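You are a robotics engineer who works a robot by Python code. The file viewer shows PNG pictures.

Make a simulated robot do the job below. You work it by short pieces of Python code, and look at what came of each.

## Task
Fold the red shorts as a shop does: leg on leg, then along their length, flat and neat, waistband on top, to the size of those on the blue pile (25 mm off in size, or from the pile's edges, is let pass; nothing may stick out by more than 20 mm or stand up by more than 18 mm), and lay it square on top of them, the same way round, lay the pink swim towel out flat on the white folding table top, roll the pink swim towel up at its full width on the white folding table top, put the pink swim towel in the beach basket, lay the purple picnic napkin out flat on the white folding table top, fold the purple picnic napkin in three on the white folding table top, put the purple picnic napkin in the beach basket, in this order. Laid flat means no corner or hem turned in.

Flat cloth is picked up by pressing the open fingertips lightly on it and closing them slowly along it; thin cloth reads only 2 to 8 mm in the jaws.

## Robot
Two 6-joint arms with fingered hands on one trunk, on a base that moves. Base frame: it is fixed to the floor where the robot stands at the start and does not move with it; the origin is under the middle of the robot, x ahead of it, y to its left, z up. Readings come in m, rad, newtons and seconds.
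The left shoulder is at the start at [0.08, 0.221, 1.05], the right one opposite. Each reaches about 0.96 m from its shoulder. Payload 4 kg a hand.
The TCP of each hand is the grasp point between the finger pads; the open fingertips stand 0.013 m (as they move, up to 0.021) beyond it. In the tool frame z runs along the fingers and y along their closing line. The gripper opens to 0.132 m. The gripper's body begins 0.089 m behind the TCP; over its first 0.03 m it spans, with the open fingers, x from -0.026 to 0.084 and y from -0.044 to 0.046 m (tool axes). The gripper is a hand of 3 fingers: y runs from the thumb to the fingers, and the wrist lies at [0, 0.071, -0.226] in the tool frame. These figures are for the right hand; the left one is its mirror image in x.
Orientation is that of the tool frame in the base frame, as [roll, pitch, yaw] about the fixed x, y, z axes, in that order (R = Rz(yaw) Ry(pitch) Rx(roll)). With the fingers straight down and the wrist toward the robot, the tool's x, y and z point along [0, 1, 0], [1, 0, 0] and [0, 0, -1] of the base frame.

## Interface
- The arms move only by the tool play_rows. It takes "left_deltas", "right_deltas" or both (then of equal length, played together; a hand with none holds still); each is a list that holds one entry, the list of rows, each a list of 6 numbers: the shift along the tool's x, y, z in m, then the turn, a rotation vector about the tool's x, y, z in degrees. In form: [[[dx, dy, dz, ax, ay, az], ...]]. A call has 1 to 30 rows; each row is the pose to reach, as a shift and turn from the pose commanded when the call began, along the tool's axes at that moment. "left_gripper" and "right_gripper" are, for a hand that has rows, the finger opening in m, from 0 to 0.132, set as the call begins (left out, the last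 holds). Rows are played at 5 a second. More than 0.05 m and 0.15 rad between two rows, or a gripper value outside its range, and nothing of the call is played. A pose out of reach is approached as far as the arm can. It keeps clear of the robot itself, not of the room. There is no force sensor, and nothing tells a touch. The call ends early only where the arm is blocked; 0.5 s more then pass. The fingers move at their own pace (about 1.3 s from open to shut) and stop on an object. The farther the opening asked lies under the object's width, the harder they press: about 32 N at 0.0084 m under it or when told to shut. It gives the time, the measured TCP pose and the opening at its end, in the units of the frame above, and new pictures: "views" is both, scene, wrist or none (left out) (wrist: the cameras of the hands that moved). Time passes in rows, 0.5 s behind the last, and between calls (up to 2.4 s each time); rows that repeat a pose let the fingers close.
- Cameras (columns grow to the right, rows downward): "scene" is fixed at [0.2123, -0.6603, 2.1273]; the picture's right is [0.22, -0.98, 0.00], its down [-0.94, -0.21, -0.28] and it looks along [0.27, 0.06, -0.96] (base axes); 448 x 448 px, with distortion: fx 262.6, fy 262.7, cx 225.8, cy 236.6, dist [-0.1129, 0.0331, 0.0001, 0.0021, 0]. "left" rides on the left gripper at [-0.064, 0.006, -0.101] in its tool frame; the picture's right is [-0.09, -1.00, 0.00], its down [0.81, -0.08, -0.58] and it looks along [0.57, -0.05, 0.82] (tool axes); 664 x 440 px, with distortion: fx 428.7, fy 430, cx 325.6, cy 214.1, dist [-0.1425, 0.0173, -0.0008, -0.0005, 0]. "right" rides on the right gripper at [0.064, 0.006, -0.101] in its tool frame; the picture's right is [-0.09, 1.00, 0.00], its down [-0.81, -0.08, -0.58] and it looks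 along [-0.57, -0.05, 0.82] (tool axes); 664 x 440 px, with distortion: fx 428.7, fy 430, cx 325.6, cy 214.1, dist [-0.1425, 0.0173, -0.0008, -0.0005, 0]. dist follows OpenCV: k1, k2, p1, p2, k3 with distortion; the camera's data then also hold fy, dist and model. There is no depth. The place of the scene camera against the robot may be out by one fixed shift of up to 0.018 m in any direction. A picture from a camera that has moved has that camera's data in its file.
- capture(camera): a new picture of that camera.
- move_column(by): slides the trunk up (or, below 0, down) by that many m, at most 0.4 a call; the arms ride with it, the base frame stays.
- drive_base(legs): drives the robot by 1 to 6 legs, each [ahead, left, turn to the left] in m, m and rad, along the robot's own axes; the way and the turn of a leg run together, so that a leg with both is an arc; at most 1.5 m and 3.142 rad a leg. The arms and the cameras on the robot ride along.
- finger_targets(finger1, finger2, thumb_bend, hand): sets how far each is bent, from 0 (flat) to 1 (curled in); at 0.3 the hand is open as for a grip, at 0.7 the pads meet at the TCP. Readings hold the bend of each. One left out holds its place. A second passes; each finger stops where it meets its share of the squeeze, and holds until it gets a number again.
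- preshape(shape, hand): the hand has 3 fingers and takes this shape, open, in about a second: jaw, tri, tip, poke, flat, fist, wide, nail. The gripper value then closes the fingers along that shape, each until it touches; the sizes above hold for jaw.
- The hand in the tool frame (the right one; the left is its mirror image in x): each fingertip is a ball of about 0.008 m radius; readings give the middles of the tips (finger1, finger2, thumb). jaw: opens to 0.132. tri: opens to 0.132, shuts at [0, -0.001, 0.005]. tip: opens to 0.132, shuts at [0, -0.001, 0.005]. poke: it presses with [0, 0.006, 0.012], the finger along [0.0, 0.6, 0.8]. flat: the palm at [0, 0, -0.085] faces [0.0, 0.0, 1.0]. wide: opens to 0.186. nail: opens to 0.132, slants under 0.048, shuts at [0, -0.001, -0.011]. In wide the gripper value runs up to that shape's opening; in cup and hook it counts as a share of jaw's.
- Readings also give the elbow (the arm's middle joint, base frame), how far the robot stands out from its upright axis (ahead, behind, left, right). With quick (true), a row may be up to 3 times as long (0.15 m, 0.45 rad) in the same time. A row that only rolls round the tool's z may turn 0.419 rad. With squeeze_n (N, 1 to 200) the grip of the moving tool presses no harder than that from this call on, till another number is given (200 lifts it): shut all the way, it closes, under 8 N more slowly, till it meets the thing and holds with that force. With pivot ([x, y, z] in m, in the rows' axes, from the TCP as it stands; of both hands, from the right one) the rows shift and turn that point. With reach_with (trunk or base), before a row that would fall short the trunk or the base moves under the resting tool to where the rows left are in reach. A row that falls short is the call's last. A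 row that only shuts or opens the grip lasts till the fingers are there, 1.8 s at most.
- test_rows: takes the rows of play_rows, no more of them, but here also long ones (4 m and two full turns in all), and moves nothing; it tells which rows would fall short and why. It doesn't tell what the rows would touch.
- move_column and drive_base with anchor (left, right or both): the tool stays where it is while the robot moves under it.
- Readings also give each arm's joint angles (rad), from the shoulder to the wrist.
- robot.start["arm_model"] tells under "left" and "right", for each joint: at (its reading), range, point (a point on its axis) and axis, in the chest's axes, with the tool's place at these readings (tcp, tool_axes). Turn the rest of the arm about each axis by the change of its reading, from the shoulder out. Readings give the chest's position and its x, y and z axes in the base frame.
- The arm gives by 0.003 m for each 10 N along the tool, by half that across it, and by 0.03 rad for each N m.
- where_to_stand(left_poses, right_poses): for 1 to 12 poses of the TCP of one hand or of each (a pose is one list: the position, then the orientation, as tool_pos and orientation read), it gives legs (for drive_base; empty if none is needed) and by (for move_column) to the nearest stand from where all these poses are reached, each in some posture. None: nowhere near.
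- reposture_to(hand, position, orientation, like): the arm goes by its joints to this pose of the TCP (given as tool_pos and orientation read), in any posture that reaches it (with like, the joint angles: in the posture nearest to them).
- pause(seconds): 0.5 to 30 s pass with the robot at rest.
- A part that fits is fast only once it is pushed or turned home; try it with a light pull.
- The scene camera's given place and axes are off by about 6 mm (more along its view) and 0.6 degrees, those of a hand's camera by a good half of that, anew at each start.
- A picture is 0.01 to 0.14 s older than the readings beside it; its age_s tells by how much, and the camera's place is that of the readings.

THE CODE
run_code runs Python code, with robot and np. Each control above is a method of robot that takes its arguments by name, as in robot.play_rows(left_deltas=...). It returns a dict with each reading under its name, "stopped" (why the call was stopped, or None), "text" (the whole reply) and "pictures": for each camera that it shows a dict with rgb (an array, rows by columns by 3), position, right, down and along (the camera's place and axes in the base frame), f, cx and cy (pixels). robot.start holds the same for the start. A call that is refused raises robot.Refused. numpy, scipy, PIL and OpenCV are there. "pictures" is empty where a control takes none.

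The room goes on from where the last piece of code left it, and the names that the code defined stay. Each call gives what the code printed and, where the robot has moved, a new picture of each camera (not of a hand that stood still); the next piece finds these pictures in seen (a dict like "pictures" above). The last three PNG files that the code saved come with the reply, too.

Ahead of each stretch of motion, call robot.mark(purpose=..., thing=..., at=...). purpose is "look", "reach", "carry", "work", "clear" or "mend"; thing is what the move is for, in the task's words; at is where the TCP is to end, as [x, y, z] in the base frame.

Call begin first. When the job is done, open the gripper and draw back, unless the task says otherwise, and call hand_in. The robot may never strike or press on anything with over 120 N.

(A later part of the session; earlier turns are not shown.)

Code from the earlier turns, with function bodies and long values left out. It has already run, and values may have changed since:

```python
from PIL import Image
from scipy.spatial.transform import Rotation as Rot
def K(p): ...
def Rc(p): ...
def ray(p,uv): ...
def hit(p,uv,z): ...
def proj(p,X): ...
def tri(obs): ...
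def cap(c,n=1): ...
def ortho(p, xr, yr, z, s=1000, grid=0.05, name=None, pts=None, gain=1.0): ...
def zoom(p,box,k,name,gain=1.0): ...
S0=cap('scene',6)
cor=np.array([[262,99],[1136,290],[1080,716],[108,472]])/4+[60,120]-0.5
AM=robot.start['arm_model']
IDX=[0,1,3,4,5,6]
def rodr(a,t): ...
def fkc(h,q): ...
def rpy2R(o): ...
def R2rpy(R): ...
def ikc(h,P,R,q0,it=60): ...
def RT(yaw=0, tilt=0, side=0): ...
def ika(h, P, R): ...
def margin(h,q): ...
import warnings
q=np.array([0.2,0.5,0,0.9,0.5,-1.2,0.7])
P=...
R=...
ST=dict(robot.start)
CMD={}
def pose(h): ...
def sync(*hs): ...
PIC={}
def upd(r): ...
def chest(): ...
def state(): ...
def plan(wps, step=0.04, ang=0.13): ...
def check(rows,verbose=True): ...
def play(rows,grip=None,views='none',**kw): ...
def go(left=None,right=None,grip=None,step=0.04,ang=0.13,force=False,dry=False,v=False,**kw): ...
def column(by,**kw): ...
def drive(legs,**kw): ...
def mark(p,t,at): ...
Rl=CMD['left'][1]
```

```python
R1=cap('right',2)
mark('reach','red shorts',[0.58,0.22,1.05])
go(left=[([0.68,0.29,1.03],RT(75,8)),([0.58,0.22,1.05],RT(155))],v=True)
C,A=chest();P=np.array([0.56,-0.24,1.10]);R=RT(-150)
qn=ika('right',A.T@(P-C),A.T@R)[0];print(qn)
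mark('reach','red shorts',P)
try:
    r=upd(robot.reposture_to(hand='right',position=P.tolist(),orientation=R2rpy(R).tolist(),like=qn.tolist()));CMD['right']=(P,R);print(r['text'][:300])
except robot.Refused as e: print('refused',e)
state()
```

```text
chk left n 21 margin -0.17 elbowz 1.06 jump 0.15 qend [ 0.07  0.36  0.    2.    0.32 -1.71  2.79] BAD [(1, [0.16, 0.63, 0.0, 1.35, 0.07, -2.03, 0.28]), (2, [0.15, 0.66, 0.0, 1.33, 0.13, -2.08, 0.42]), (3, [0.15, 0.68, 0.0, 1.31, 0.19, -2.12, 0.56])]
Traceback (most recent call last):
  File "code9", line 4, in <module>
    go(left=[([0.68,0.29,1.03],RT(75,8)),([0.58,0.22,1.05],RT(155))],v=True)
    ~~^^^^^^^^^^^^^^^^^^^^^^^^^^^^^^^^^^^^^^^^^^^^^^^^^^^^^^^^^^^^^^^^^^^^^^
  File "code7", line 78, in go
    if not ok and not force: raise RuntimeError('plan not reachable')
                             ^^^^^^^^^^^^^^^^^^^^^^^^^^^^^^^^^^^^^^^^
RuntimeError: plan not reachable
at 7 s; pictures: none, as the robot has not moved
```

```python
def jrows(h,P,R,n=None,branch=0,lift=0.0):
    C,A=chest();q0=np.array(ST[h+'_joint angles']);q1=ika(h,A.T@(np.array(P)-C),A.T@R)[branch]
    assert margin(h,q1)>0,q1
    def F(s):
        p,r,_,_=fkc(h,q0+(q1-q0)*s);return A@p+C,A@r
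    (pa,ra),(pb,rb)=F(0),F(1)
    ea,eb=CMD[h][0]-pa,np.array(P)-pb;va,vb=Rot.from_matrix(CMD[h][1]@ra.T).as_rotvec(),Rot.from_matrix(R@rb.T).as_rotvec()
    def G(s):
        p,r=F(s);return p+ea*(1-s)+eb*s+[0,0,lift*np.sin(np.pi*s)],Rot.from_rotvec(va*(1-s)+vb*s).as_matrix()@r
    k=n or 2
    while True:
        L=[G(j/k) for j in range(k+1)]
        if n or all(np.linalg.norm(a[0]-b[0])<0.045 and Rot.from_matrix(a[1].T@b[1]).magnitude()<0.142 for a,b in zip(L,L[1:])): return L[1:]
        k+=1
def jgo(left=None,right=None,grip=None,dry=False,lift=0.0,**kw):
    w={h:x for h,x in (('left',left),('right',right)) if x is not None}
    n=max(len(jrows(h,*w[h],lift=lift)) for h in w)
    rows={h:jrows(h,*w[h],n=n,lift=lift) for h in w}
    ok=check(rows,dry)
    if dry:
        for h in rows: print(np.array([p for p,_ in rows[h]])[::3])
        return
    assert ok
    return play(rows,grip,**kw)
jgo(left=([0.58,0.22,1.05],RT(155)),dry=True)
mark('reach','red shorts',[0.58,0.22,1.05])
jgo(left=([0.58,0.22,1.05],RT(155)))
C,A=chest();P=np.array([0.56,-0.24,1.10]);R=RT(-150)
qn=ika('right',A.T@(P-C),A.T@R)[0];print(qn)
mark('reach','red shorts',P)
try:
    r=upd(robot.reposture_to(hand='right',position=P.tolist(),orientation=R2rpy(R).tolist(),like=qn.tolist()));CMD['right']=(P,R);print(r['text'][:300])
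except robot.Refused as e: print('refused',e)
state()
```

```text
chk left n 19 margin 0.10 elbowz 1.06 jump 0.15 qend [ 0.07  0.36  0.    2.    0.32 -1.71  2.79]  []
[[0.7408 0.3488 0.9958]
 [0.7278 0.3599 1.014 ]
 [0.7021 0.3605 1.0258]
 [0.6695 0.3469 1.0312]
 [0.6357 0.3176 1.0335]
 [0.6051 0.274  1.0378]
 [0.58   0.22   1.05  ]]
[ 0.1273  0.4238  0.      2.0828  0.4231 -1.8836  2.7534]
refused it found no way there; nothing moved
left [0.5791 0.2213 1.05  ] err [-0.0009  0.0013  0.    ] rot err 0.3 w 0.1318 q [ 0.07  0.34  0.    2.01  0.32 -1.7   2.79]
right [ 0.226  -0.3477  1.4451] err [-0.0009 -0.0006  0.0008] rot err 0.0 w 0.1315 q [ 0.53  1.32  0.    2.3   0.37  2.   -0.26]
base [-0.0008, -0.0012, -0.004] chest [0.0032, -0.0016, 1.4046] t 12.1
at 12 s; pictures: scene, left
```

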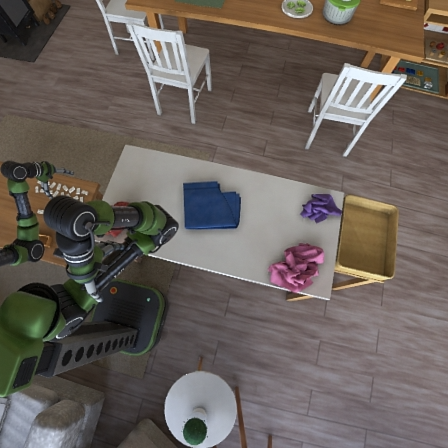

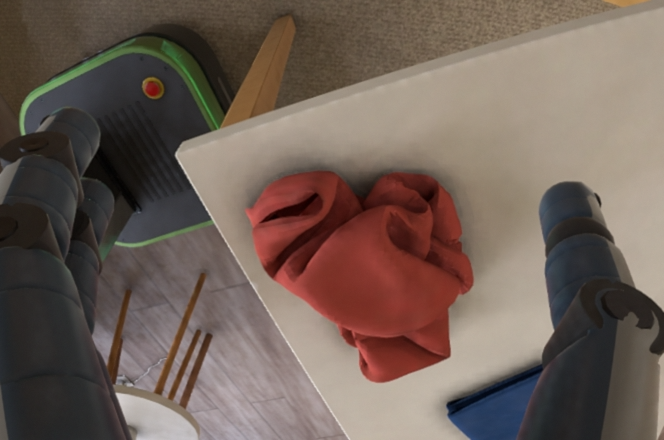

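```python
L1=cap('left',3)
C,A=chest();q0=np.array(ST['right_joint angles'])
for s in np.linspace(0,1,11):
    q=q0+(qn-q0)*s;p,r,pts,_=fkc('right',q);print(round(s,1),A@p+C,(A@r)[:,2].round(2),'wrist',(A@pts[4]+C).round(2),q.round(2))
zoom(L1,(220,140,500,400),4,'l.png',1.3)
```

```text
0.0 [ 0.2227 -0.3473  1.4395] [-0. -0. -1.] wrist [ 0.29 -0.35  1.67] [ 0.53  1.32  0.    2.3   0.37  2.   -0.26]
0.1 [ 0.1562 -0.3547  1.4782] [-0.48 -0.08 -0.88] wrist [ 0.33 -0.35  1.64] [0.49 1.23 0.   2.28 0.37 1.62 0.04]
0.2 [ 0.1275 -0.3723  1.559 ] [-0.84 -0.19 -0.5 ] wrist [ 0.36 -0.35  1.62] [0.45 1.14 0.   2.26 0.38 1.23 0.34]
0.3 [ 0.1617 -0.3985  1.6558] [-0.93 -0.36  0.02] wrist [ 0.38 -0.35  1.59] [0.41 1.05 0.   2.23 0.38 0.84 0.64]
0.4 [ 0.2644 -0.4244  1.7291] [-0.68 -0.53  0.51] wrist [ 0.41 -0.35  1.56] [0.37 0.96 0.   2.21 0.39 0.45 0.94]
0.5 [ 0.4147 -0.4372  1.7415] [-0.16 -0.64  0.75] wrist [ 0.44 -0.34  1.53] [0.33 0.87 0.   2.19 0.4  0.06 1.25]
0.6 [ 0.57   -0.4267  1.6745] [ 0.43 -0.65  0.63] wrist [ 0.46 -0.33  1.49] [ 0.29  0.78  0.    2.17  0.4  -0.33  1.55]
0.7 [ 0.6821 -0.3911  1.538 ] [ 0.82 -0.53  0.2 ] wrist [ 0.47 -0.32  1.45] [ 0.25  0.69  0.    2.15  0.41 -0.72  1.85]
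0.8 [ 0.7172 -0.3385  1.3673] [ 0.86 -0.34 -0.37] wrist [ 0.49 -0.31  1.41] [ 0.21  0.6   0.    2.13  0.41 -1.11  2.15]
0.9 [ 0.6693 -0.2835  1.2087] [ 0.54 -0.14 -0.83] wrist [ 0.5  -0.29  1.37] [ 0.17  0.51  0.    2.1   0.42 -1.49  2.45]
1.0 [ 0.5614 -0.2398  1.1004] [ 0.01  0.   -1.  ] wrist [ 0.5  -0.28  1.33] [ 0.13  0.42  0.    2.08  0.42 -1.88  2.75]
at 12 s; pictures: l.png
```

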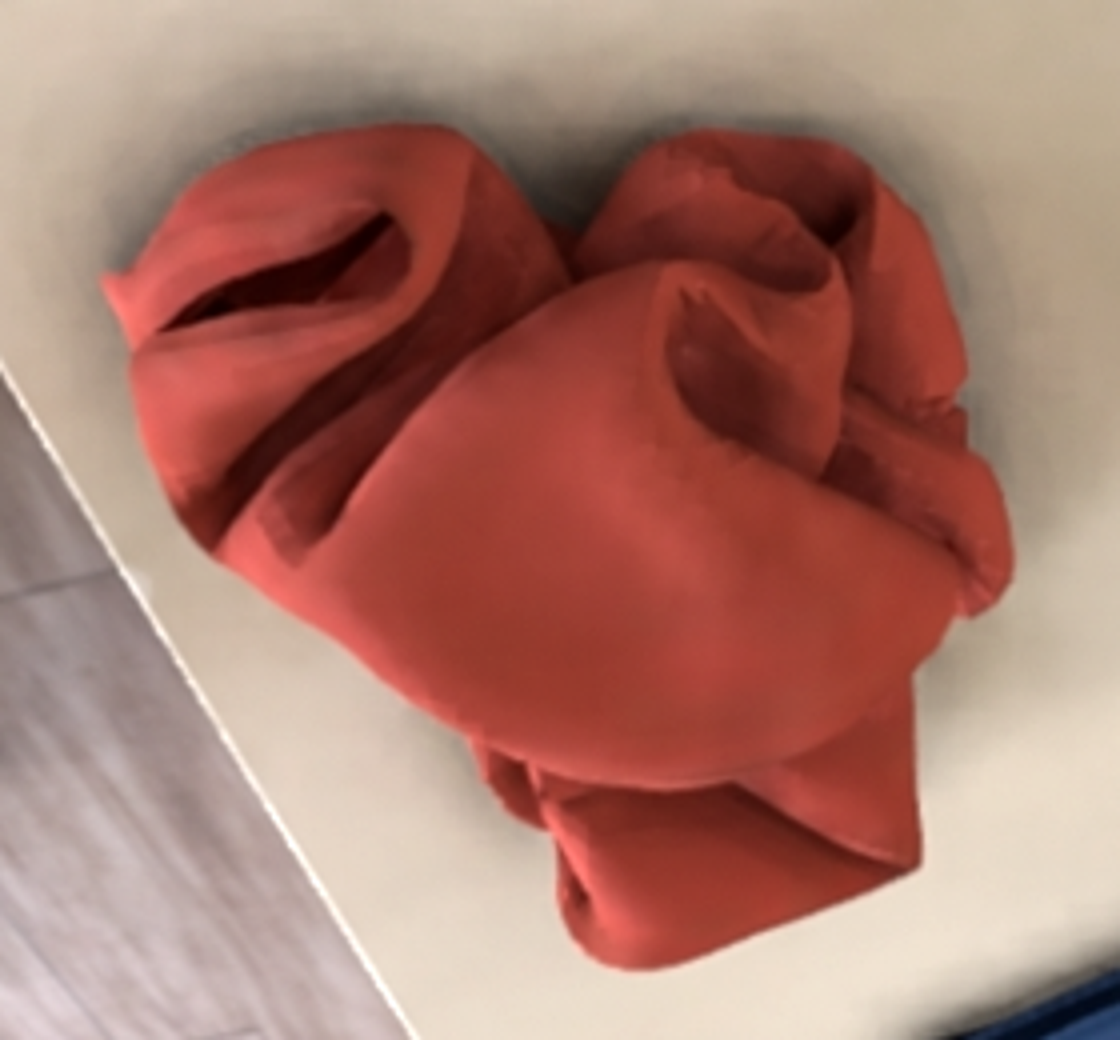

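```python
qm=np.array([0.3,0.6,0,1.9,0.4,-0.45,1.5])
for s in np.linspace(0,1,7):
    q=q0+(qm-q0)*s;p,r,pts,_=fkc('right',q);print(round(s,1),A@p+C,(A@r)[:,2].round(2))
Pm,Rm=A@p+C,A@r
mark('reach','red shorts',[0.56,-0.24,1.10])
try:
    r=upd(robot.reposture_to(hand='right',position=Pm.tolist(),orientation=R2rpy(Rm).tolist(),like=qm.tolist()));CMD['right']=(Pm,Rm)
    state()
    assert ST['right_joint angles'][5]<0
    jgo(right=([0.56,-0.24,1.10],RT(-150)))
except robot.Refused as e: print('refused',e)
state()
```

```text
0.0 [ 0.2227 -0.3473  1.4395] [-0. -0. -1.]
0.2 [ 0.1623 -0.3582  1.4879] [-0.55 -0.04 -0.83]
0.3 [ 0.1592 -0.3869  1.5805] [-0.92 -0.15 -0.36]
0.5 [ 0.2413 -0.4306  1.6705] [-0.91 -0.35  0.23]
0.7 [ 0.3998 -0.4731  1.699 ] [-0.48 -0.58  0.66]
0.8 [ 0.5849 -0.4921  1.6254] [ 0.15 -0.72  0.68]
1.0 [ 0.726  -0.4726  1.4518] [ 0.66 -0.7   0.26]
refused it found no way there; nothing moved
left [0.5791 0.2213 1.05  ] err [-0.0009  0.0013  0.    ] rot err 0.3 w 0.1318 q [ 0.07  0.34  0.    2.01  0.32 -1.7   2.79]
right [ 0.226  -0.3477  1.4451] err [-0.0009 -0.0006  0.0008] rot err 0.0 w 0.1315 q [ 0.53  1.32  0.    2.3   0.37  2.   -0.26]
base [-0.0008, -0.0012, -0.004] chest [0.0032, -0.0016, 1.4046] t 12.1
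at 12 s; pictures: scene
```

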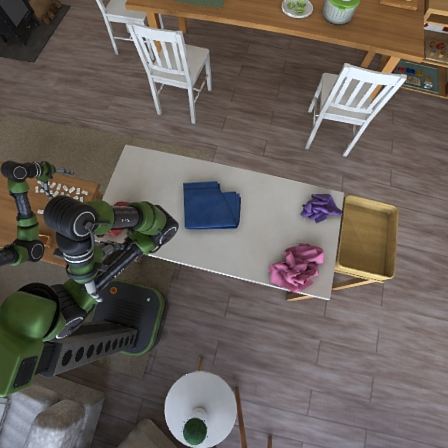

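```python
from scipy.interpolate import CubicSpline
def qrows(h,qs):
    C,A=chest();qs=np.array([ST[h+'_joint angles']]+list(qs));t=np.linspace(0,1,len(qs));cs=CubicSpline(t,qs)
    ss=np.linspace(0,1,600);L=[]
    for s in ss:
        p,r,_,_=fkc(h,cs(s));L.append((A@p+C,A@r))
    e=CMD[h][0]-L[0][0];L=[(p+e*(1-s),r) for (p,r),s in zip(L,ss)]
    out=[];last=CMD[h]
    for i in range(1,len(L)):
        if np.linalg.norm(L[i][0]-last[0])>0.046 or Rot.from_matrix(last[1].T@L[i][1]).magnitude()>0.145:
            last=L[i-1];out.append(last)
    out.append(L[-1]);return out
rows=qrows('right',[[0.42,0.85,0,2.05,0.38,1.1,0.4],[0.28,0.6,0,2.0,0.4,-0.4,1.5],qn])
print(len(rows));print(np.array([p for p,_ in rows])[::3])
check({'right':rows})
P0,R0_=CMD['right']
d=[np.r_[R0_.T@(P-P0),np.degrees(Rot.from_matrix(R0_.T@R).as_rotvec())].tolist() for P,R in rows[:24]]
print(robot.test_rows(right_deltas=[d])['text'][:700])
```

```text
42
[[ 0.2232 -0.3502  1.4431]
 [ 0.2082 -0.3624  1.4576]
 [ 0.2036 -0.3822  1.4968]
 [ 0.2235 -0.4089  1.5486]
 [ 0.2736 -0.4388  1.5989]
 [ 0.3498 -0.4649  1.6329]
 [ 0.4456 -0.4821  1.6411]
 [ 0.547  -0.485   1.6172]
 [ 0.6355 -0.4722  1.5642]
 [ 0.7028 -0.4448  1.4867]
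 [ 0.7401 -0.4029  1.3869]
 [ 0.7364 -0.3551  1.2863]
 [ 0.6936 -0.3065  1.1957]
 [ 0.6202 -0.2636  1.1286]]
chk right n 42 margin 0.04 elbowz 1.07 jump 0.20 qend [ 0.13  0.42  0.    2.08  0.42 -1.88  2.75]  []
every row is in reach
right fingertips at the last pose, as now bent (base frame): [[0.56, -0.528, 1.555], [0.579, -0.532, 1.542], [0.645, -0.431, 1.63]]
at 12 s; pictures: scene
```

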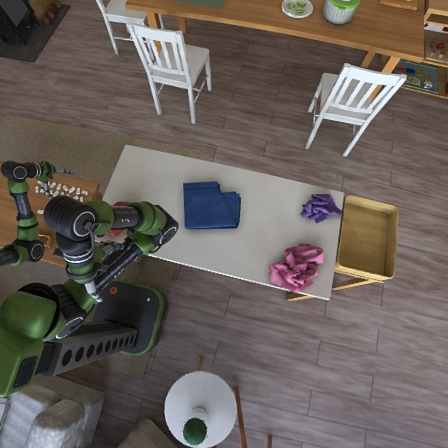

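```python
play({'right':rows[:27]});state()
assert ST['right_joint angles'][5]<0
jgo(right=([0.56,-0.24,1.10],RT(-150)));state()
```

```text
left [0.5792 0.2218 1.05  ] err [-0.0008  0.0018  0.    ] rot err 0.2 w 0.1318 q [ 0.07  0.34  0.    2.01  0.32 -1.7   2.79]
right [ 0.6812 -0.4555  1.5157] err [-0.0023 -0.0001  0.001 ] rot err 0.3 w 0.1315 q [ 0.29  0.59  0.    2.01  0.41 -0.35  1.46]
base [-0.0008, -0.0012, -0.004] chest [0.0035, -0.0012, 1.4046] t 19.2
left [0.5788 0.2214 1.0499] err [-0.0012  0.0014 -0.0001] rot err 0.2 w 0.1318 q [ 0.07  0.34  0.    2.01  0.32 -1.7   2.79]
right [ 0.5593 -0.2407  1.1008] err [-0.0007 -0.0007  0.0008] rot err 0.3 w 0.1315 q [ 0.13  0.41  0.    2.1   0.42 -1.88  2.74]
base [-0.0008, -0.0012, -0.004] chest [0.003, -0.0, 1.4054] t 23.2
at 23 s; pictures: scene, right
```

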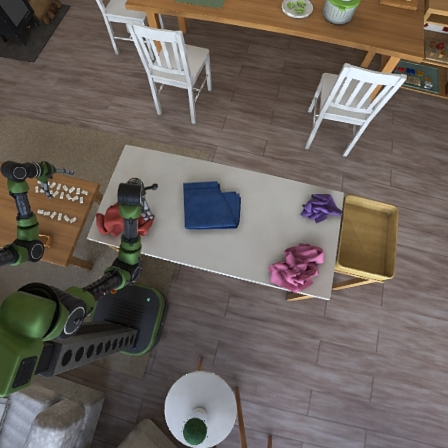

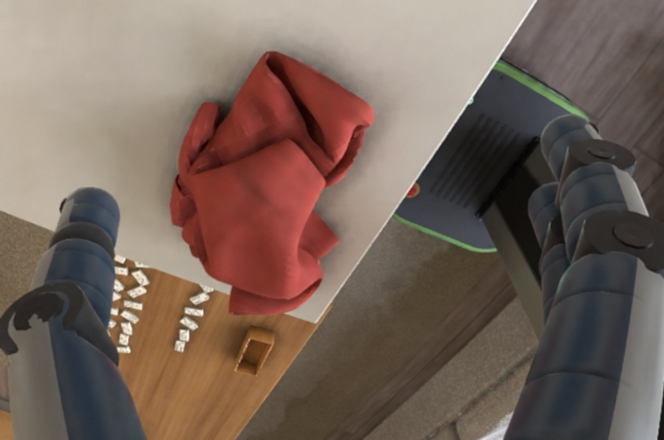

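```python
R2=cap('right',3);L2=cap('left',3);S2=cap('scene',4)
zoom(R2,(150,35,400,335),3.6,'r.png',1.3)
print('corner L/R',tri([(L2,[183,152]),(R2,[317,322.5])]))
print('corner L/R/S',tri([(L2,[183,152]),(R2,[317,322.5]),(S0,cor[3])]))
print('far right corner R1/S',tri([(R1,[411,319]),(S0,cor[2])]))
zoom(L2,(150,110,250,200),8,'l.png');zoom(R2,(270,280,370,370),8,'r2.png')
```

```text
corner L/R (array([0.3978, 0.1505, 0.7751]), [array([-6.4,  3.2]), array([-3.8, -3. ])])
corner L/R/S (array([0.4071, 0.155 , 0.7891]), [array([-4.7,  2.9]), array([-11.1,   4.4]), array([1.8, 2.2])])
far right corner R1/S (array([ 0.3796, -1.1532,  0.805 ]), [array([ 2.1, -0.1]), array([-0.1,  1.1])])
at 23 s; pictures: r.png, l.png, r2.png
```

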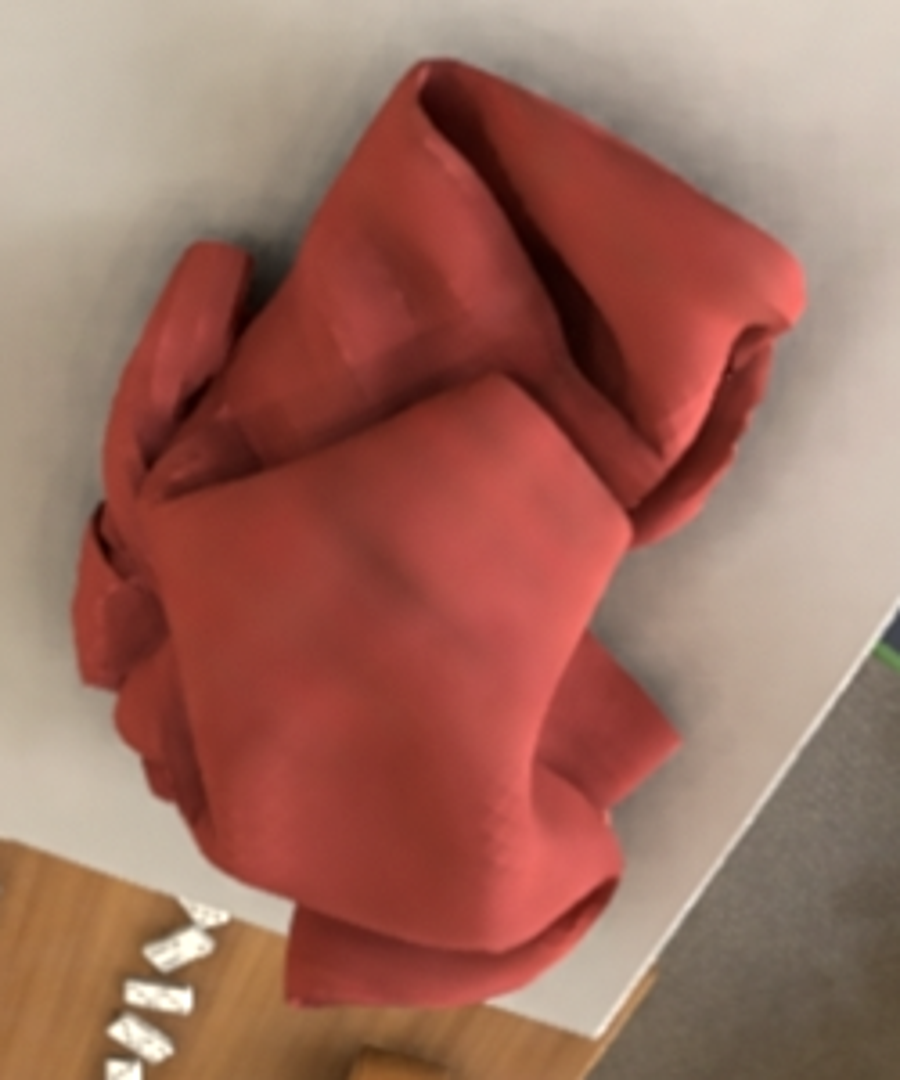

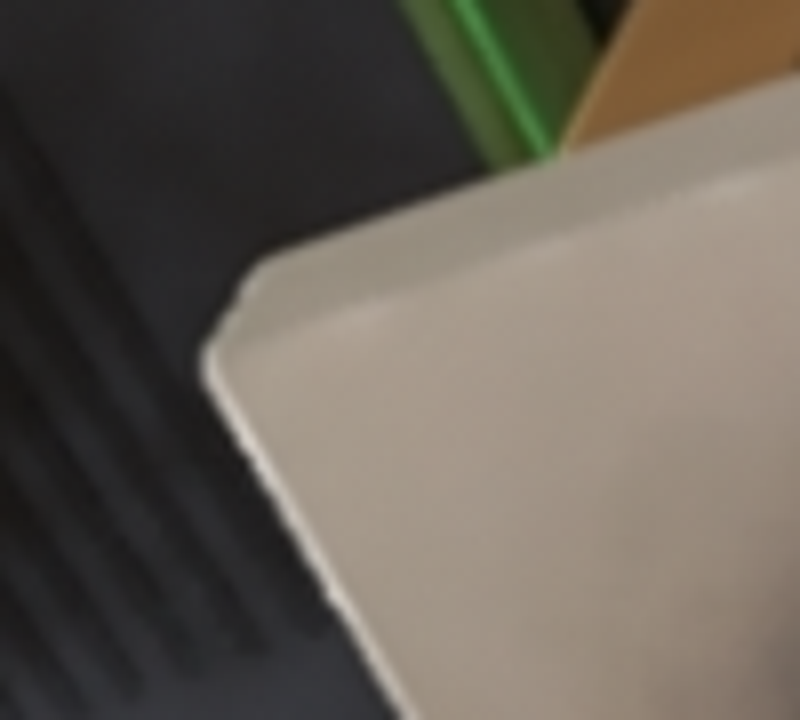

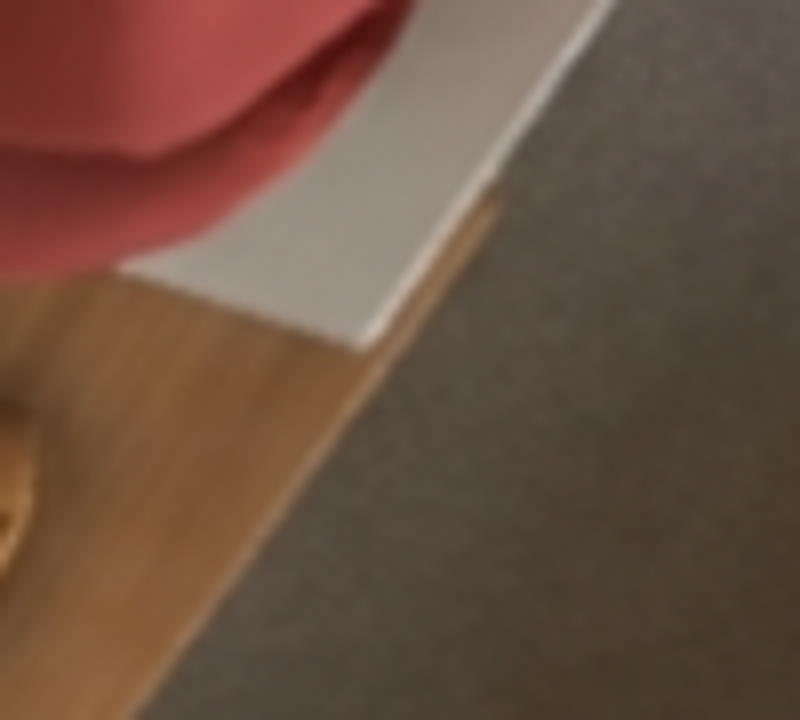

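```python
print('corner L/R',tri([(L2,[176,154.8]),(R2,[315.5,322.8])]))
print('corner L/R/S',tri([(L2,[176,154.8]),(R2,[315.5,322.8]),(S0,cor[3])]))
print('cloth tip',tri([(L2,[220+102/4,140+275/4]),(R2,[150+682/3.6,35+742/3.6])]))
print('cloth corner',tri([(L2,[220+920/4,140+865/4]),(R2,[150+430/3.6,35+62/3.6])]))
print('cloth corner2',tri([(L2,[220+440/4,140+128/4]),(R2,[150+288/3.6,35+1000/3.6])]))
a=ortho(L2,(0.38,0.75),(-0.22,0.22),0.81,s=1700,gain=1.2);b=ortho(R2,(0.38,0.75),(-0.22,0.22),0.81,s=1700,gain=1.2)
Image.fromarray(np.hstack([a,b])).save('o.png')
zoom(S0,(170,170,255,240),12,'s.png',1.8)
```

```text
corner L/R (array([0.3958, 0.1516, 0.7775]), [array([-2.4,  1.2]), array([-1.4, -1.2])])
corner L/R/S (array([0.4058, 0.1553, 0.7913]), [array([0.4, 1.4]), array([-8.9,  5.6]), array([1.5, 2.3])])
cloth tip (array([0.4097, 0.0379, 0.7217]), [array([-1.4,  0.7]), array([-1.1, -0.8])])
cloth corner (array([ 0.5954, -0.1948,  0.8233]), [array([-3.5,  0.8]), array([-4.8, -2.2])])
cloth corner2 (array([0.5357, 0.1142, 0.8395]), [array([-11.6,   4.6]), array([-7.6, -3.6])])
at 23 s; pictures: o.png, s.png
```

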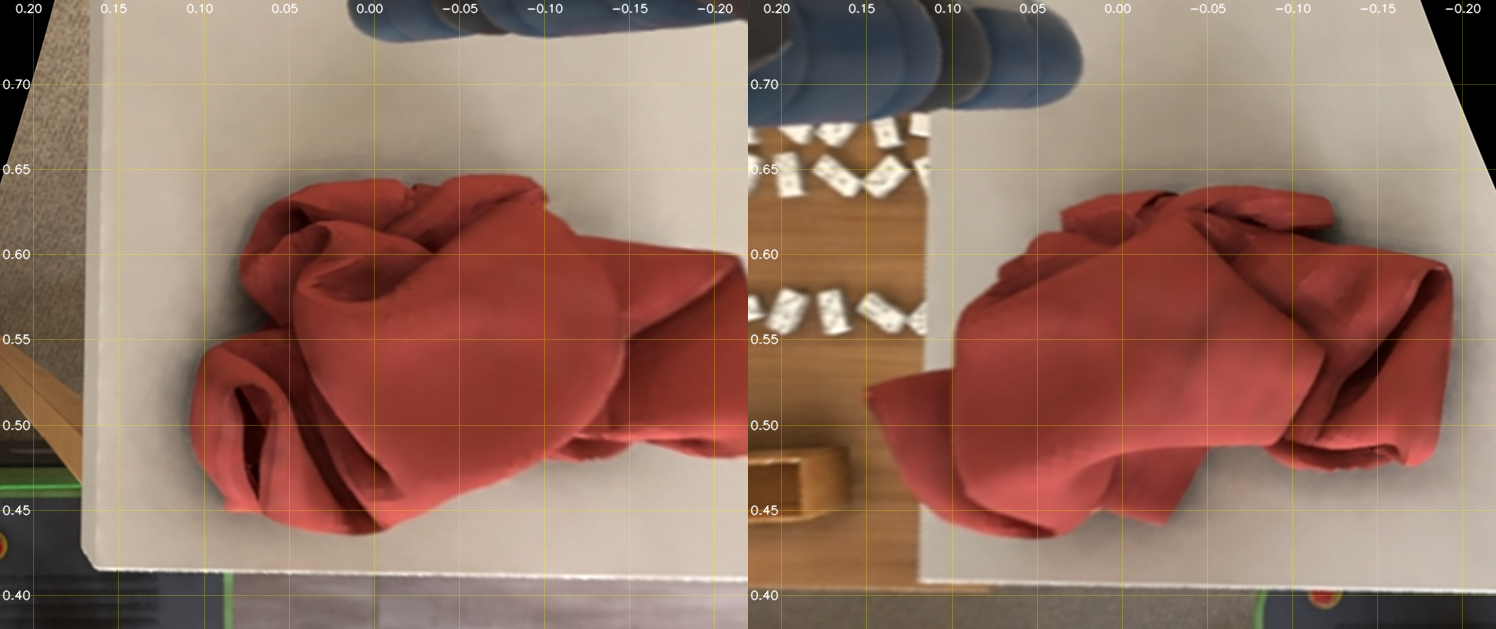

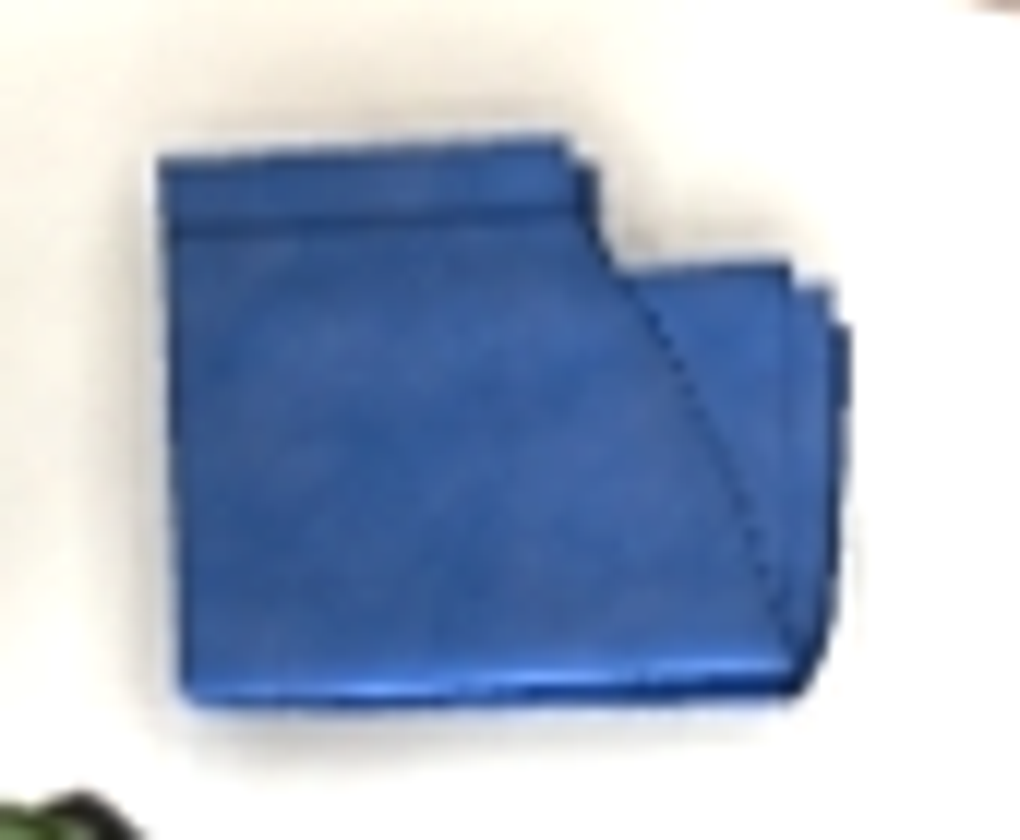

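```python
ZT=0.778
px=np.array([[682,742],[590,635],[605,812],[535,765]])/3.6+[150,35]-.5
print(hit(R2,px,0.785))
print(tri([(R2,px[0]),(S0,[60+222/4-.5,120+467/4-.5])]))
mark('reach','red shorts',[0.46,0.0,0.80])
go(left=[([0.48,0.06,1.0],RT(115)),([0.455,0.003,0.90],RT(100))],grip={'left':0.06},v=True)
state();print(ST['left_fingertips'],ST['left_bend'])
R3=cap('right',2);zoom(R3,(200,100,460,340),4,'r.png',1.3)
```

```text
[[ 0.4319 -0.0065  0.785 ]
 [ 0.4788 -0.034   0.785 ]
 [ 0.443   0.0336  0.785 ]
 [ 0.474   0.0243  0.785 ]]
(array([ 0.448 , -0.0191,  0.8242]), [array([-7. ,  8.9]), array([2.1, 1.4])])
chk left n 9 margin 0.26 elbowz 1.03 jump 0.09 qend [-0.39  0.07  0.    1.9   0.58 -1.55  2.25]  []
left [0.4531 0.0025 0.8997] err [-0.0019 -0.0005 -0.0003] rot err 0.6 w 0.0602 q [-0.39  0.04  0.    1.91  0.57 -1.53  2.24]
right [ 0.5592 -0.2407  1.1006] err [-0.0008 -0.0007  0.0006] rot err 0.3 w 0.1315 q [ 0.13  0.41  0.    2.1   0.42 -1.88  2.74]
base [-0.0008, -0.0012, -0.004] chest [0.0026, -0.0008, 1.4052] t 25.5
[[-0.0117, 0.038, 0.0048], [0.012, 0.0373, 0.0052], [-0.0003, -0.0391, 0.0038]] [0.52, 0.52, 0.52]
at 26 s; pictures: scene, left, r.png
```

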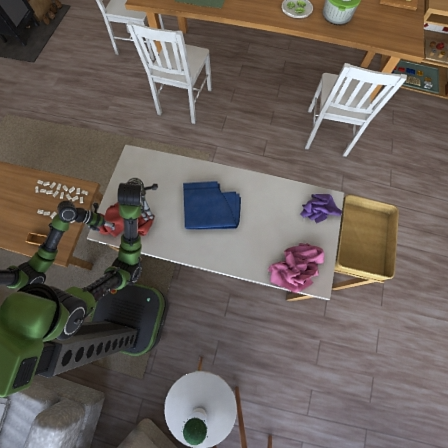

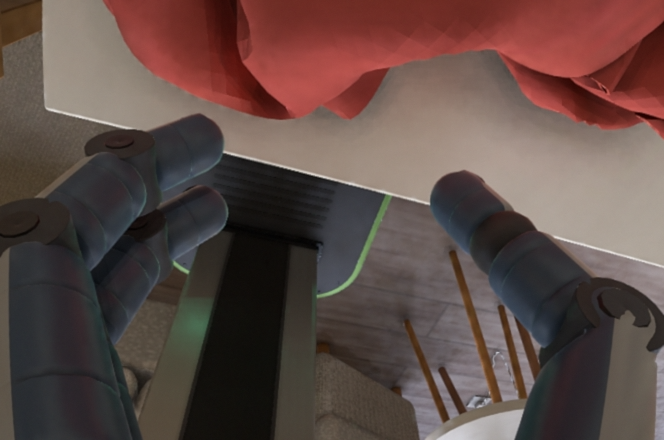

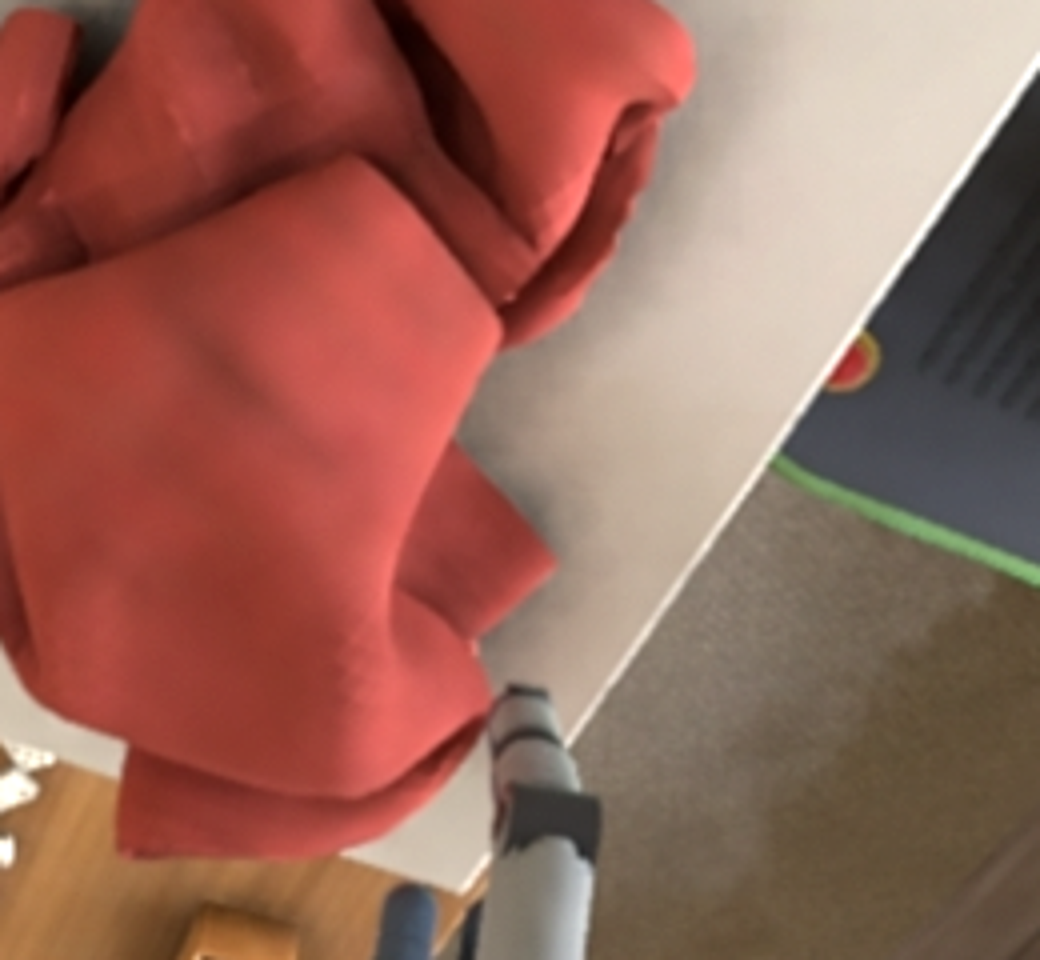

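```python
L3=cap('left',2)
print(tri([(R3,[200+557/4-.5,100+565/4-.5]),(L3,[349,120])]))
print('table corner',tri([(L3,[46,109]),(L2,[176,154.8])]),tri([(L3,[46,109]),(R2,[315.5,322.8])]))
print(tri([(R3,[200+478/4-.5,100+643/4-.5]),(L3,[325,106])]))
print(tri([(R3,[200+490/4-.5,100+700/4-.5]),(L3,[297,118])]))
zoom(L3,(100,0,664,200),2.5,'l.png',1.3)
```

```text
(array([ 0.4369, -0.0141,  0.7956]), [array([-0.6, -0.4]), array([-0.5,  1.6])])
table corner (array([0.3981, 0.1525, 0.78  ]), [array([ 0.7, -3.1]), array([-1.6,  0.9])]) (array([0.3915, 0.1575, 0.7729]), [array([-0.4,  1.1]), array([-0.3, -0.4])])
(array([0.4531, 0.0027, 0.8233]), [array([0.9, 0.6]), array([ 0.7, -2.8])])
(array([0.446 , 0.0136, 0.8322]), [array([-0.5, -0.3]), array([-0.5,  1.6])])
at 26 s; pictures: l.png
```

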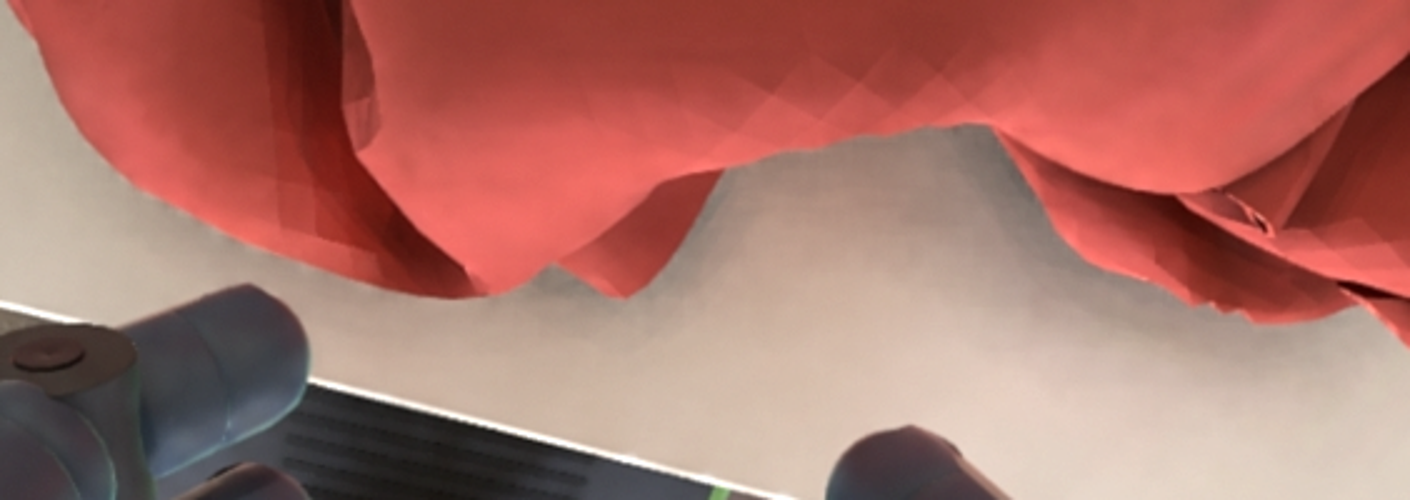

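```python
go(left=[([0.436,-0.006,0.84],RT(140)),([0.444,-0.008,0.80],RT(140))],grip={'left':0.04},v=True)
print(pose('left')[0]-CMD['left'][0])
for z in (0.792,0.787):
    go(left=[[0.444,-0.008,z]]);print(z,pose('left')[0]-CMD['left'][0],ST['left_fingertips'],ST['left_gripper_width'])
R4=cap('right',2);zoom(R4,(230,150,430,330),5,'r.png',1.3)
```

```text
chk left n 8 margin 0.03 elbowz 1.02 jump 0.15 qend [-0.53 -0.06  0.    1.75  0.13 -1.    2.94]  []
[-0.0006  0.0014  0.0022]
0.792 [0.0003 0.0008 0.0032] [[-0.0119, 0.0278, 0.0049], [0.012, 0.0283, 0.005], [-0.0002, -0.0277, 0.0043]] 0.04
0.787 [0.001  0.0004 0.0071] [[-0.0119, 0.0278, 0.0049], [0.012, 0.0283, 0.005], [-0.0002, -0.0277, 0.0043]] 0.04
at 29 s; pictures: scene, left, r.png
```

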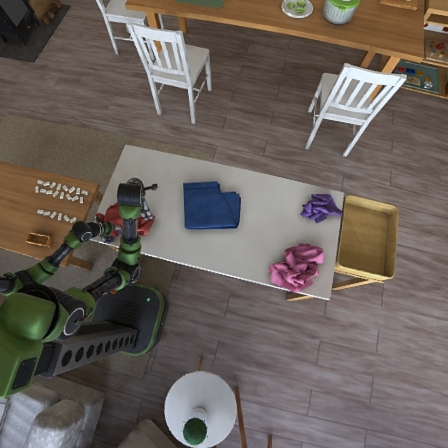

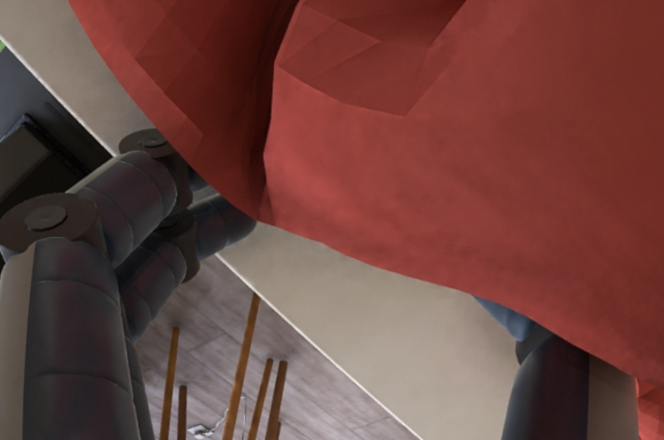

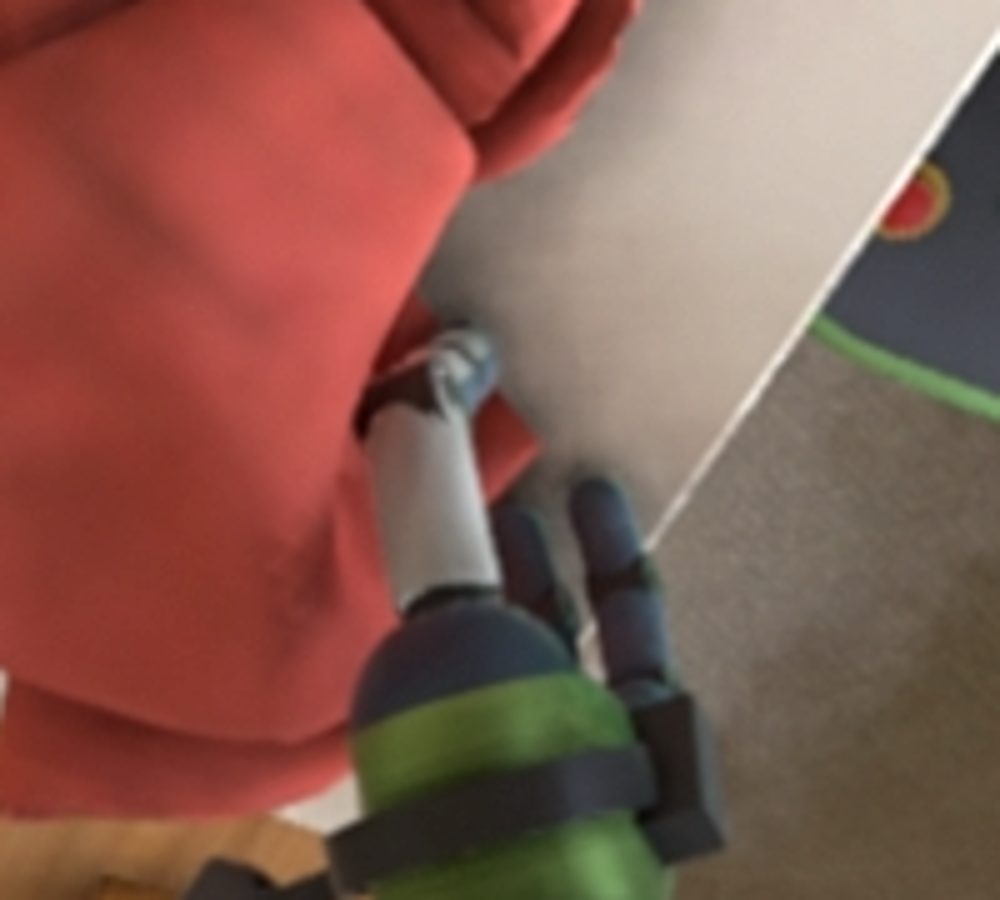

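```python
ZT=0.781;ZG=0.792
def hold(h,n=1): return [CMD[h]]*n
t0=ST['time_s']
play({'left':[(np.array([0.444,-0.008,ZG]),CMD['left'][1])]*4},grip={'left':0.0},squeeze_n=7)
print(ST['left_gripper_width'],ST['left_fingertips'],ST['time_s']-t0)
mark('work','red shorts',[0.44,-0.01,0.92])
go(left=[[0.44,-0.01,0.81],([0.43,-0.01,0.92],RT(130))],grip={'left':0.0},squeeze_n=200,step=0.025)
print(ST['left_gripper_width'],ST['left_fingertips'])
R4=cap('right',2);zoom(R4,(130,30,430,330),3,'r.png',1.3)
```

```text
0.0169 [[-0.011, 0.0152, 0.0055], [0.0123, 0.0154, 0.0048], [0.0002, -0.0161, 0.0027]] 1.3999999999999986
0.0 [[-0.0122, 0.0052, 0.006], [0.0115, -0.0033, 0.0035], [0.0, -0.0038, 0.0045]]
at 33 s; pictures: scene, left, r.png
```

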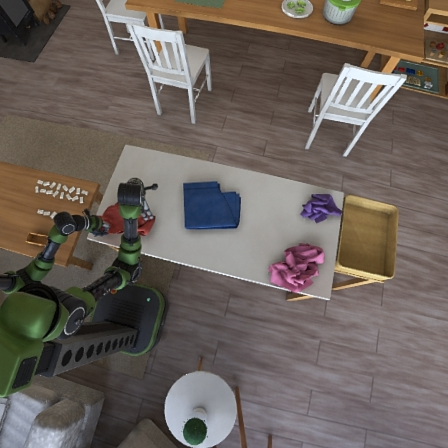

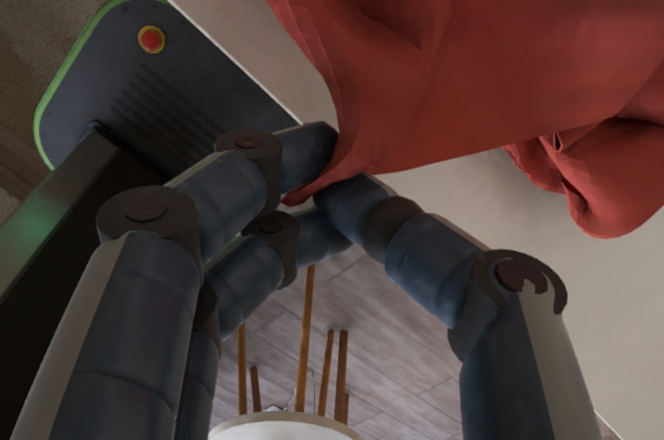

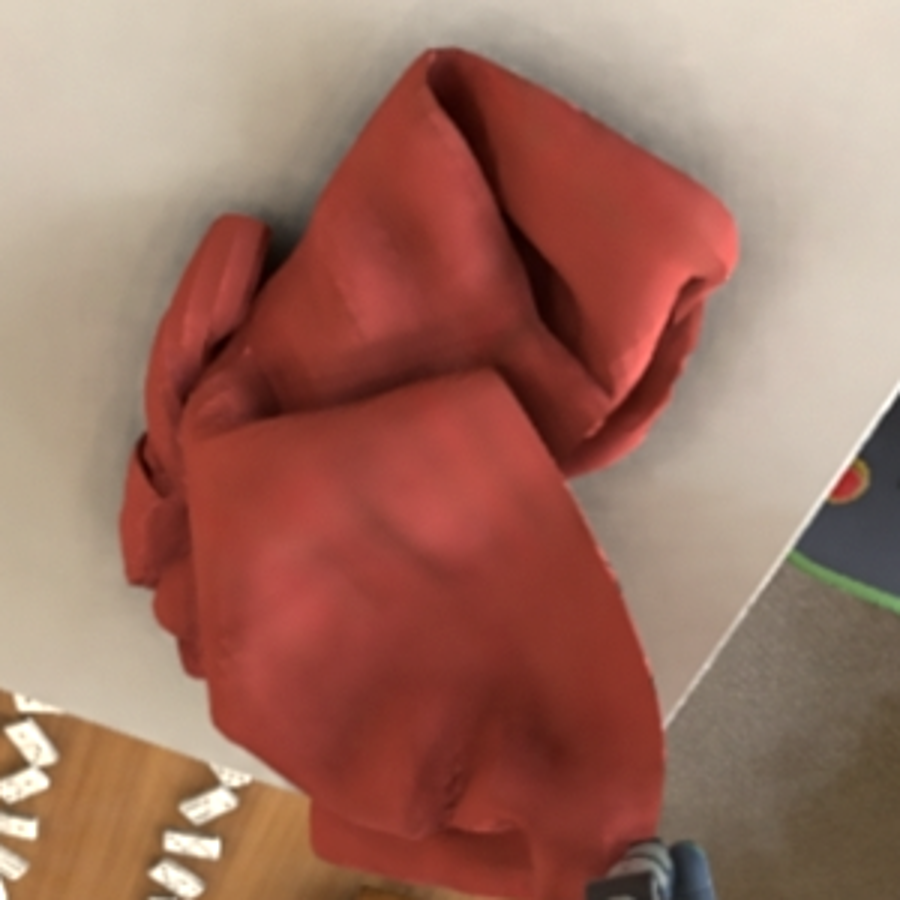

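```python
def RZ(z,y):
    z=np.array(z,float);z/=np.linalg.norm(z);y=np.array(y,float);y=y-z*(y@z);y/=np.linalg.norm(y);return np.c_[np.cross(y,z),y,z]
lw=[([0.50,-0.02,1.10],RT(130,-15)),([0.57,-0.02,1.32],RT(130,-35)),([0.60,-0.02,1.52],RT(130,-50))]
Rr=RZ([0.1,0.75,-0.6],[-0.9,-0.3,0])
rw=[([0.56,-0.33,1.12],RT(-150,0,-15)),([0.55,-0.42,1.16],RT(-150,0,-32)),([0.54,-0.47,1.20],Rr)]
mark('work','red shorts',[0.60,-0.02,1.52])
go(left=lw,right=rw,step=0.035,v=True);state()
```

```text
chk left n 19 margin -0.13 elbowz 1.02 jump 6.27 qend [-0.19  1.12  0.    2.04  0.68 -1.58 -3.13] BAD [(12, [-0.26, 0.71, 0.0, 2.22, 0.59, -1.65, 3.02]), (13, [-0.24, 0.78, 0.0, 2.21, 0.61, -1.65, 3.05]), (14, [-0.23, 0.85, 0.0, 2.18, 0.63, -1.65, 3.07])]
chk right n 19 margin -0.13 elbowz 1.08 jump 0.07 qend [ 0.86  0.71  0.    1.54  1.31 -1.79  3.13] BAD [(6, [0.45, 0.6, 0.0, 1.81, 0.82, -2.01, 2.8]), (7, [0.48, 0.63, 0.0, 1.77, 0.86, -2.03, 2.81]), (8, [0.51, 0.66, 0.0, 1.72, 0.91, -2.04, 2.82])]
Traceback (most recent call last):
  File "code21", line 8, in <module>
    go(left=lw,right=rw,step=0.035,v=True);state()
    ~~^^^^^^^^^^^^^^^^^^^^^^^^^^^^^^^^^^^^
  File "code7", line 78, in go
    if not ok and not force: raise RuntimeError('plan not reachable')
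                             ^^^^^^^^^^^^^^^^^^^^^^^^^^^^^^^^^^^^^^^^
RuntimeError: plan not reachable
at 33 s; pictures: none, as the robot has not moved
```

```python
def solve(h,P,R,dz=0,db=(0,0,0)):
    C,A=chest();S=ika(h,A.T@(np.array(P)-C-[0,0,dz]-np.array(db)),A.T@R)
    if not S: return None,-9
    return S[0],margin(h,S[0])
CAMT={h:None for h in ('left','right')}
for h,p in (('left',robot.start['pictures']['left']),('right',robot.start['pictures']['right'])):
    P,R=np.array(robot.start[h+'_tool_pos']),rpy2R(robot.start[h+'_orientation'])
    CAMT[h]=(R.T@(p['position']-P),R.T@Rc(p).T)
def campose(h,pos,at,roll):
    # roll 0: picture's down is world down
    a=np.array(at,float)-pos;a/=np.linalg.norm(a);d=np.array([0,0,-1.]);d=d-a*(d@a)
    if np.linalg.norm(d)<0.1: d=np.array([-1.,0,0]);d=d-a*(d@a)
    d/=np.linalg.norm(d);d=rodr(a,np.radians(roll))@d
    Rw=np.c_[np.cross(d,a),d,a];R=Rw@CAMT[h][1].T;U,_,V=np.linalg.svd(R);R=U@V
    return np.array(pos)-R@CAMT[h][0],R
def rolls(h,pos,at,dz=0):
    for r in range(-180,180,20):
        P,R=campose(h,np.array(pos,float),at,r);q,m=solve(h,P,R,dz)
        if m>0.03: print(r,P.round(2),'z',R[:,2].round(2),'y',R[:,1].round(2),q.round(2),round(m,2))
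rolls('right',[0.55,-0.52,1.3],[0.6,-0.02,1.17])
for yaw in (90,110,120):
  for t in (-30,-45,-60): print(yaw,t,solve('left',[0.6,-0.02,1.52],RT(yaw,t)))
```

```text
-180 [ 0.56 -0.41  1.26] z [ 0.07  0.65 -0.76] y [-1.    0.03 -0.06] [ 0.69  0.8   0.    1.76  1.02 -1.9  -2.86] 0.11
60 [ 0.57 -0.4   1.28] z [0.58 0.81 0.07] y [ 0.54 -0.31 -0.79] [ 0.78  0.54  0.    1.46  2.4  -1.8   1.47] 0.21
80 [ 0.57 -0.4   1.27] z [ 0.64  0.76 -0.11] y [ 0.22 -0.32 -0.92] [ 0.81  0.48  0.    1.64  2.22 -1.58  1.79] 0.43
100 [ 0.57 -0.4   1.27] z [ 0.64  0.71 -0.3 ] y [-0.13 -0.29 -0.95] [ 0.82  0.48  0.    1.78  1.97 -1.44  2.16] 0.57
120 [ 0.57 -0.41  1.27] z [ 0.57  0.67 -0.48] y [-0.46 -0.23 -0.86] [ 0.82  0.52  0.    1.87  1.69 -1.42  2.55] 0.45
140 [ 0.57 -0.41  1.27] z [ 0.44  0.64 -0.63] y [-0.73 -0.15 -0.66] [ 0.79  0.6   0.    1.89  1.42 -1.52  2.92] 0.09
90 -30 (array([-0.1275,  1.3915,  0.    ,  1.4154,  1.3349, -1.856 ,  2.793 ]), np.float64(0.1511245104573573))
90 -45 (array([-0.0597,  1.2608,  0.    ,  1.5342,  1.4866, -1.6305,  2.7928]), np.float64(0.20914134890739167))
90 -60 (array([-0.0189,  1.1203,  0.    ,  1.6299,  1.6228, -1.4007,  2.7418]), np.float64(0.260178279091571))
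110 -30 (array([-0.1661,  1.3363,  0.    ,  1.6421,  1.0117, -1.8326,  2.9926]), np.float64(0.009393345134553144))
110 -45 (array([-0.0973,  1.1952,  0.    ,  1.8004,  1.1182, -1.5911,  3.0077]), np.float64(-0.005696802664424183))
110 -60 (array([-0.0539,  1.0401,  0.    ,  1.9213,  1.2052, -1.3253,  2.9682]), np.float64(0.03378049807189232))
120 -30 (array([-0.2051,  1.3209,  0.    ,  1.7289,  0.8202, -1.8538,  3.0683]), np.float64(-0.06635800895264055))
120 -45 (array([-0.1417,  1.1778,  0.    ,  1.9047,  0.9031, -1.6176,  3.0929]), np.float64(-0.09093970936624363))
120 -60 (array([-0.1005,  1.0173,  0.    ,  2.0381,  0.9624, -1.3426,  3.0674]), np.float64(-0.06540161986665538))
at 33 s; pictures: none, as the robot has not moved
```

```python
lw=[([0.50,-0.02,1.10],RT(115,-15)),([0.57,-0.02,1.32],RT(105,-35)),([0.60,-0.02,1.52],RT(100,-50))]
rows=plan({'left':lw},0.033)
Pr,Rr=campose('right',np.array([0.52,-0.52,1.26]),[0.6,-0.02,1.17],100)
rows['right']=jrows('right',Pr,Rr,n=len(rows['left']))
assert check(rows)
mark('work','red shorts',[0.60,-0.02,1.52])
play(rows);state()
```

```text
chk left n 20 margin 0.11 elbowz 1.02 jump 0.08 qend [-0.05  1.17  0.    1.72  1.35 -1.51  2.89]  []
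chk right n 20 margin 0.15 elbowz 1.06 jump 0.08 qend [ 0.86  0.35  0.    1.84  2.01 -1.4   2.12]  []
left [ 0.5967 -0.0167  1.5227] err [-0.0033  0.0033  0.0027] rot err 0.2 w 0.0 q [-0.04  1.16  0.    1.76  1.35 -1.52  2.92]
right [ 0.5459 -0.4029  1.2417] err [-0.0011  0.0014  0.002 ] rot err 0.3 w 0.1315 q [ 0.87  0.34  0.    1.84  2.02 -1.41  2.11]
base [-0.0008, -0.0012, -0.004] chest [0.0056, -0.0014, 1.4047] t 38.2
at 38 s; pictures: scene, right, left
```

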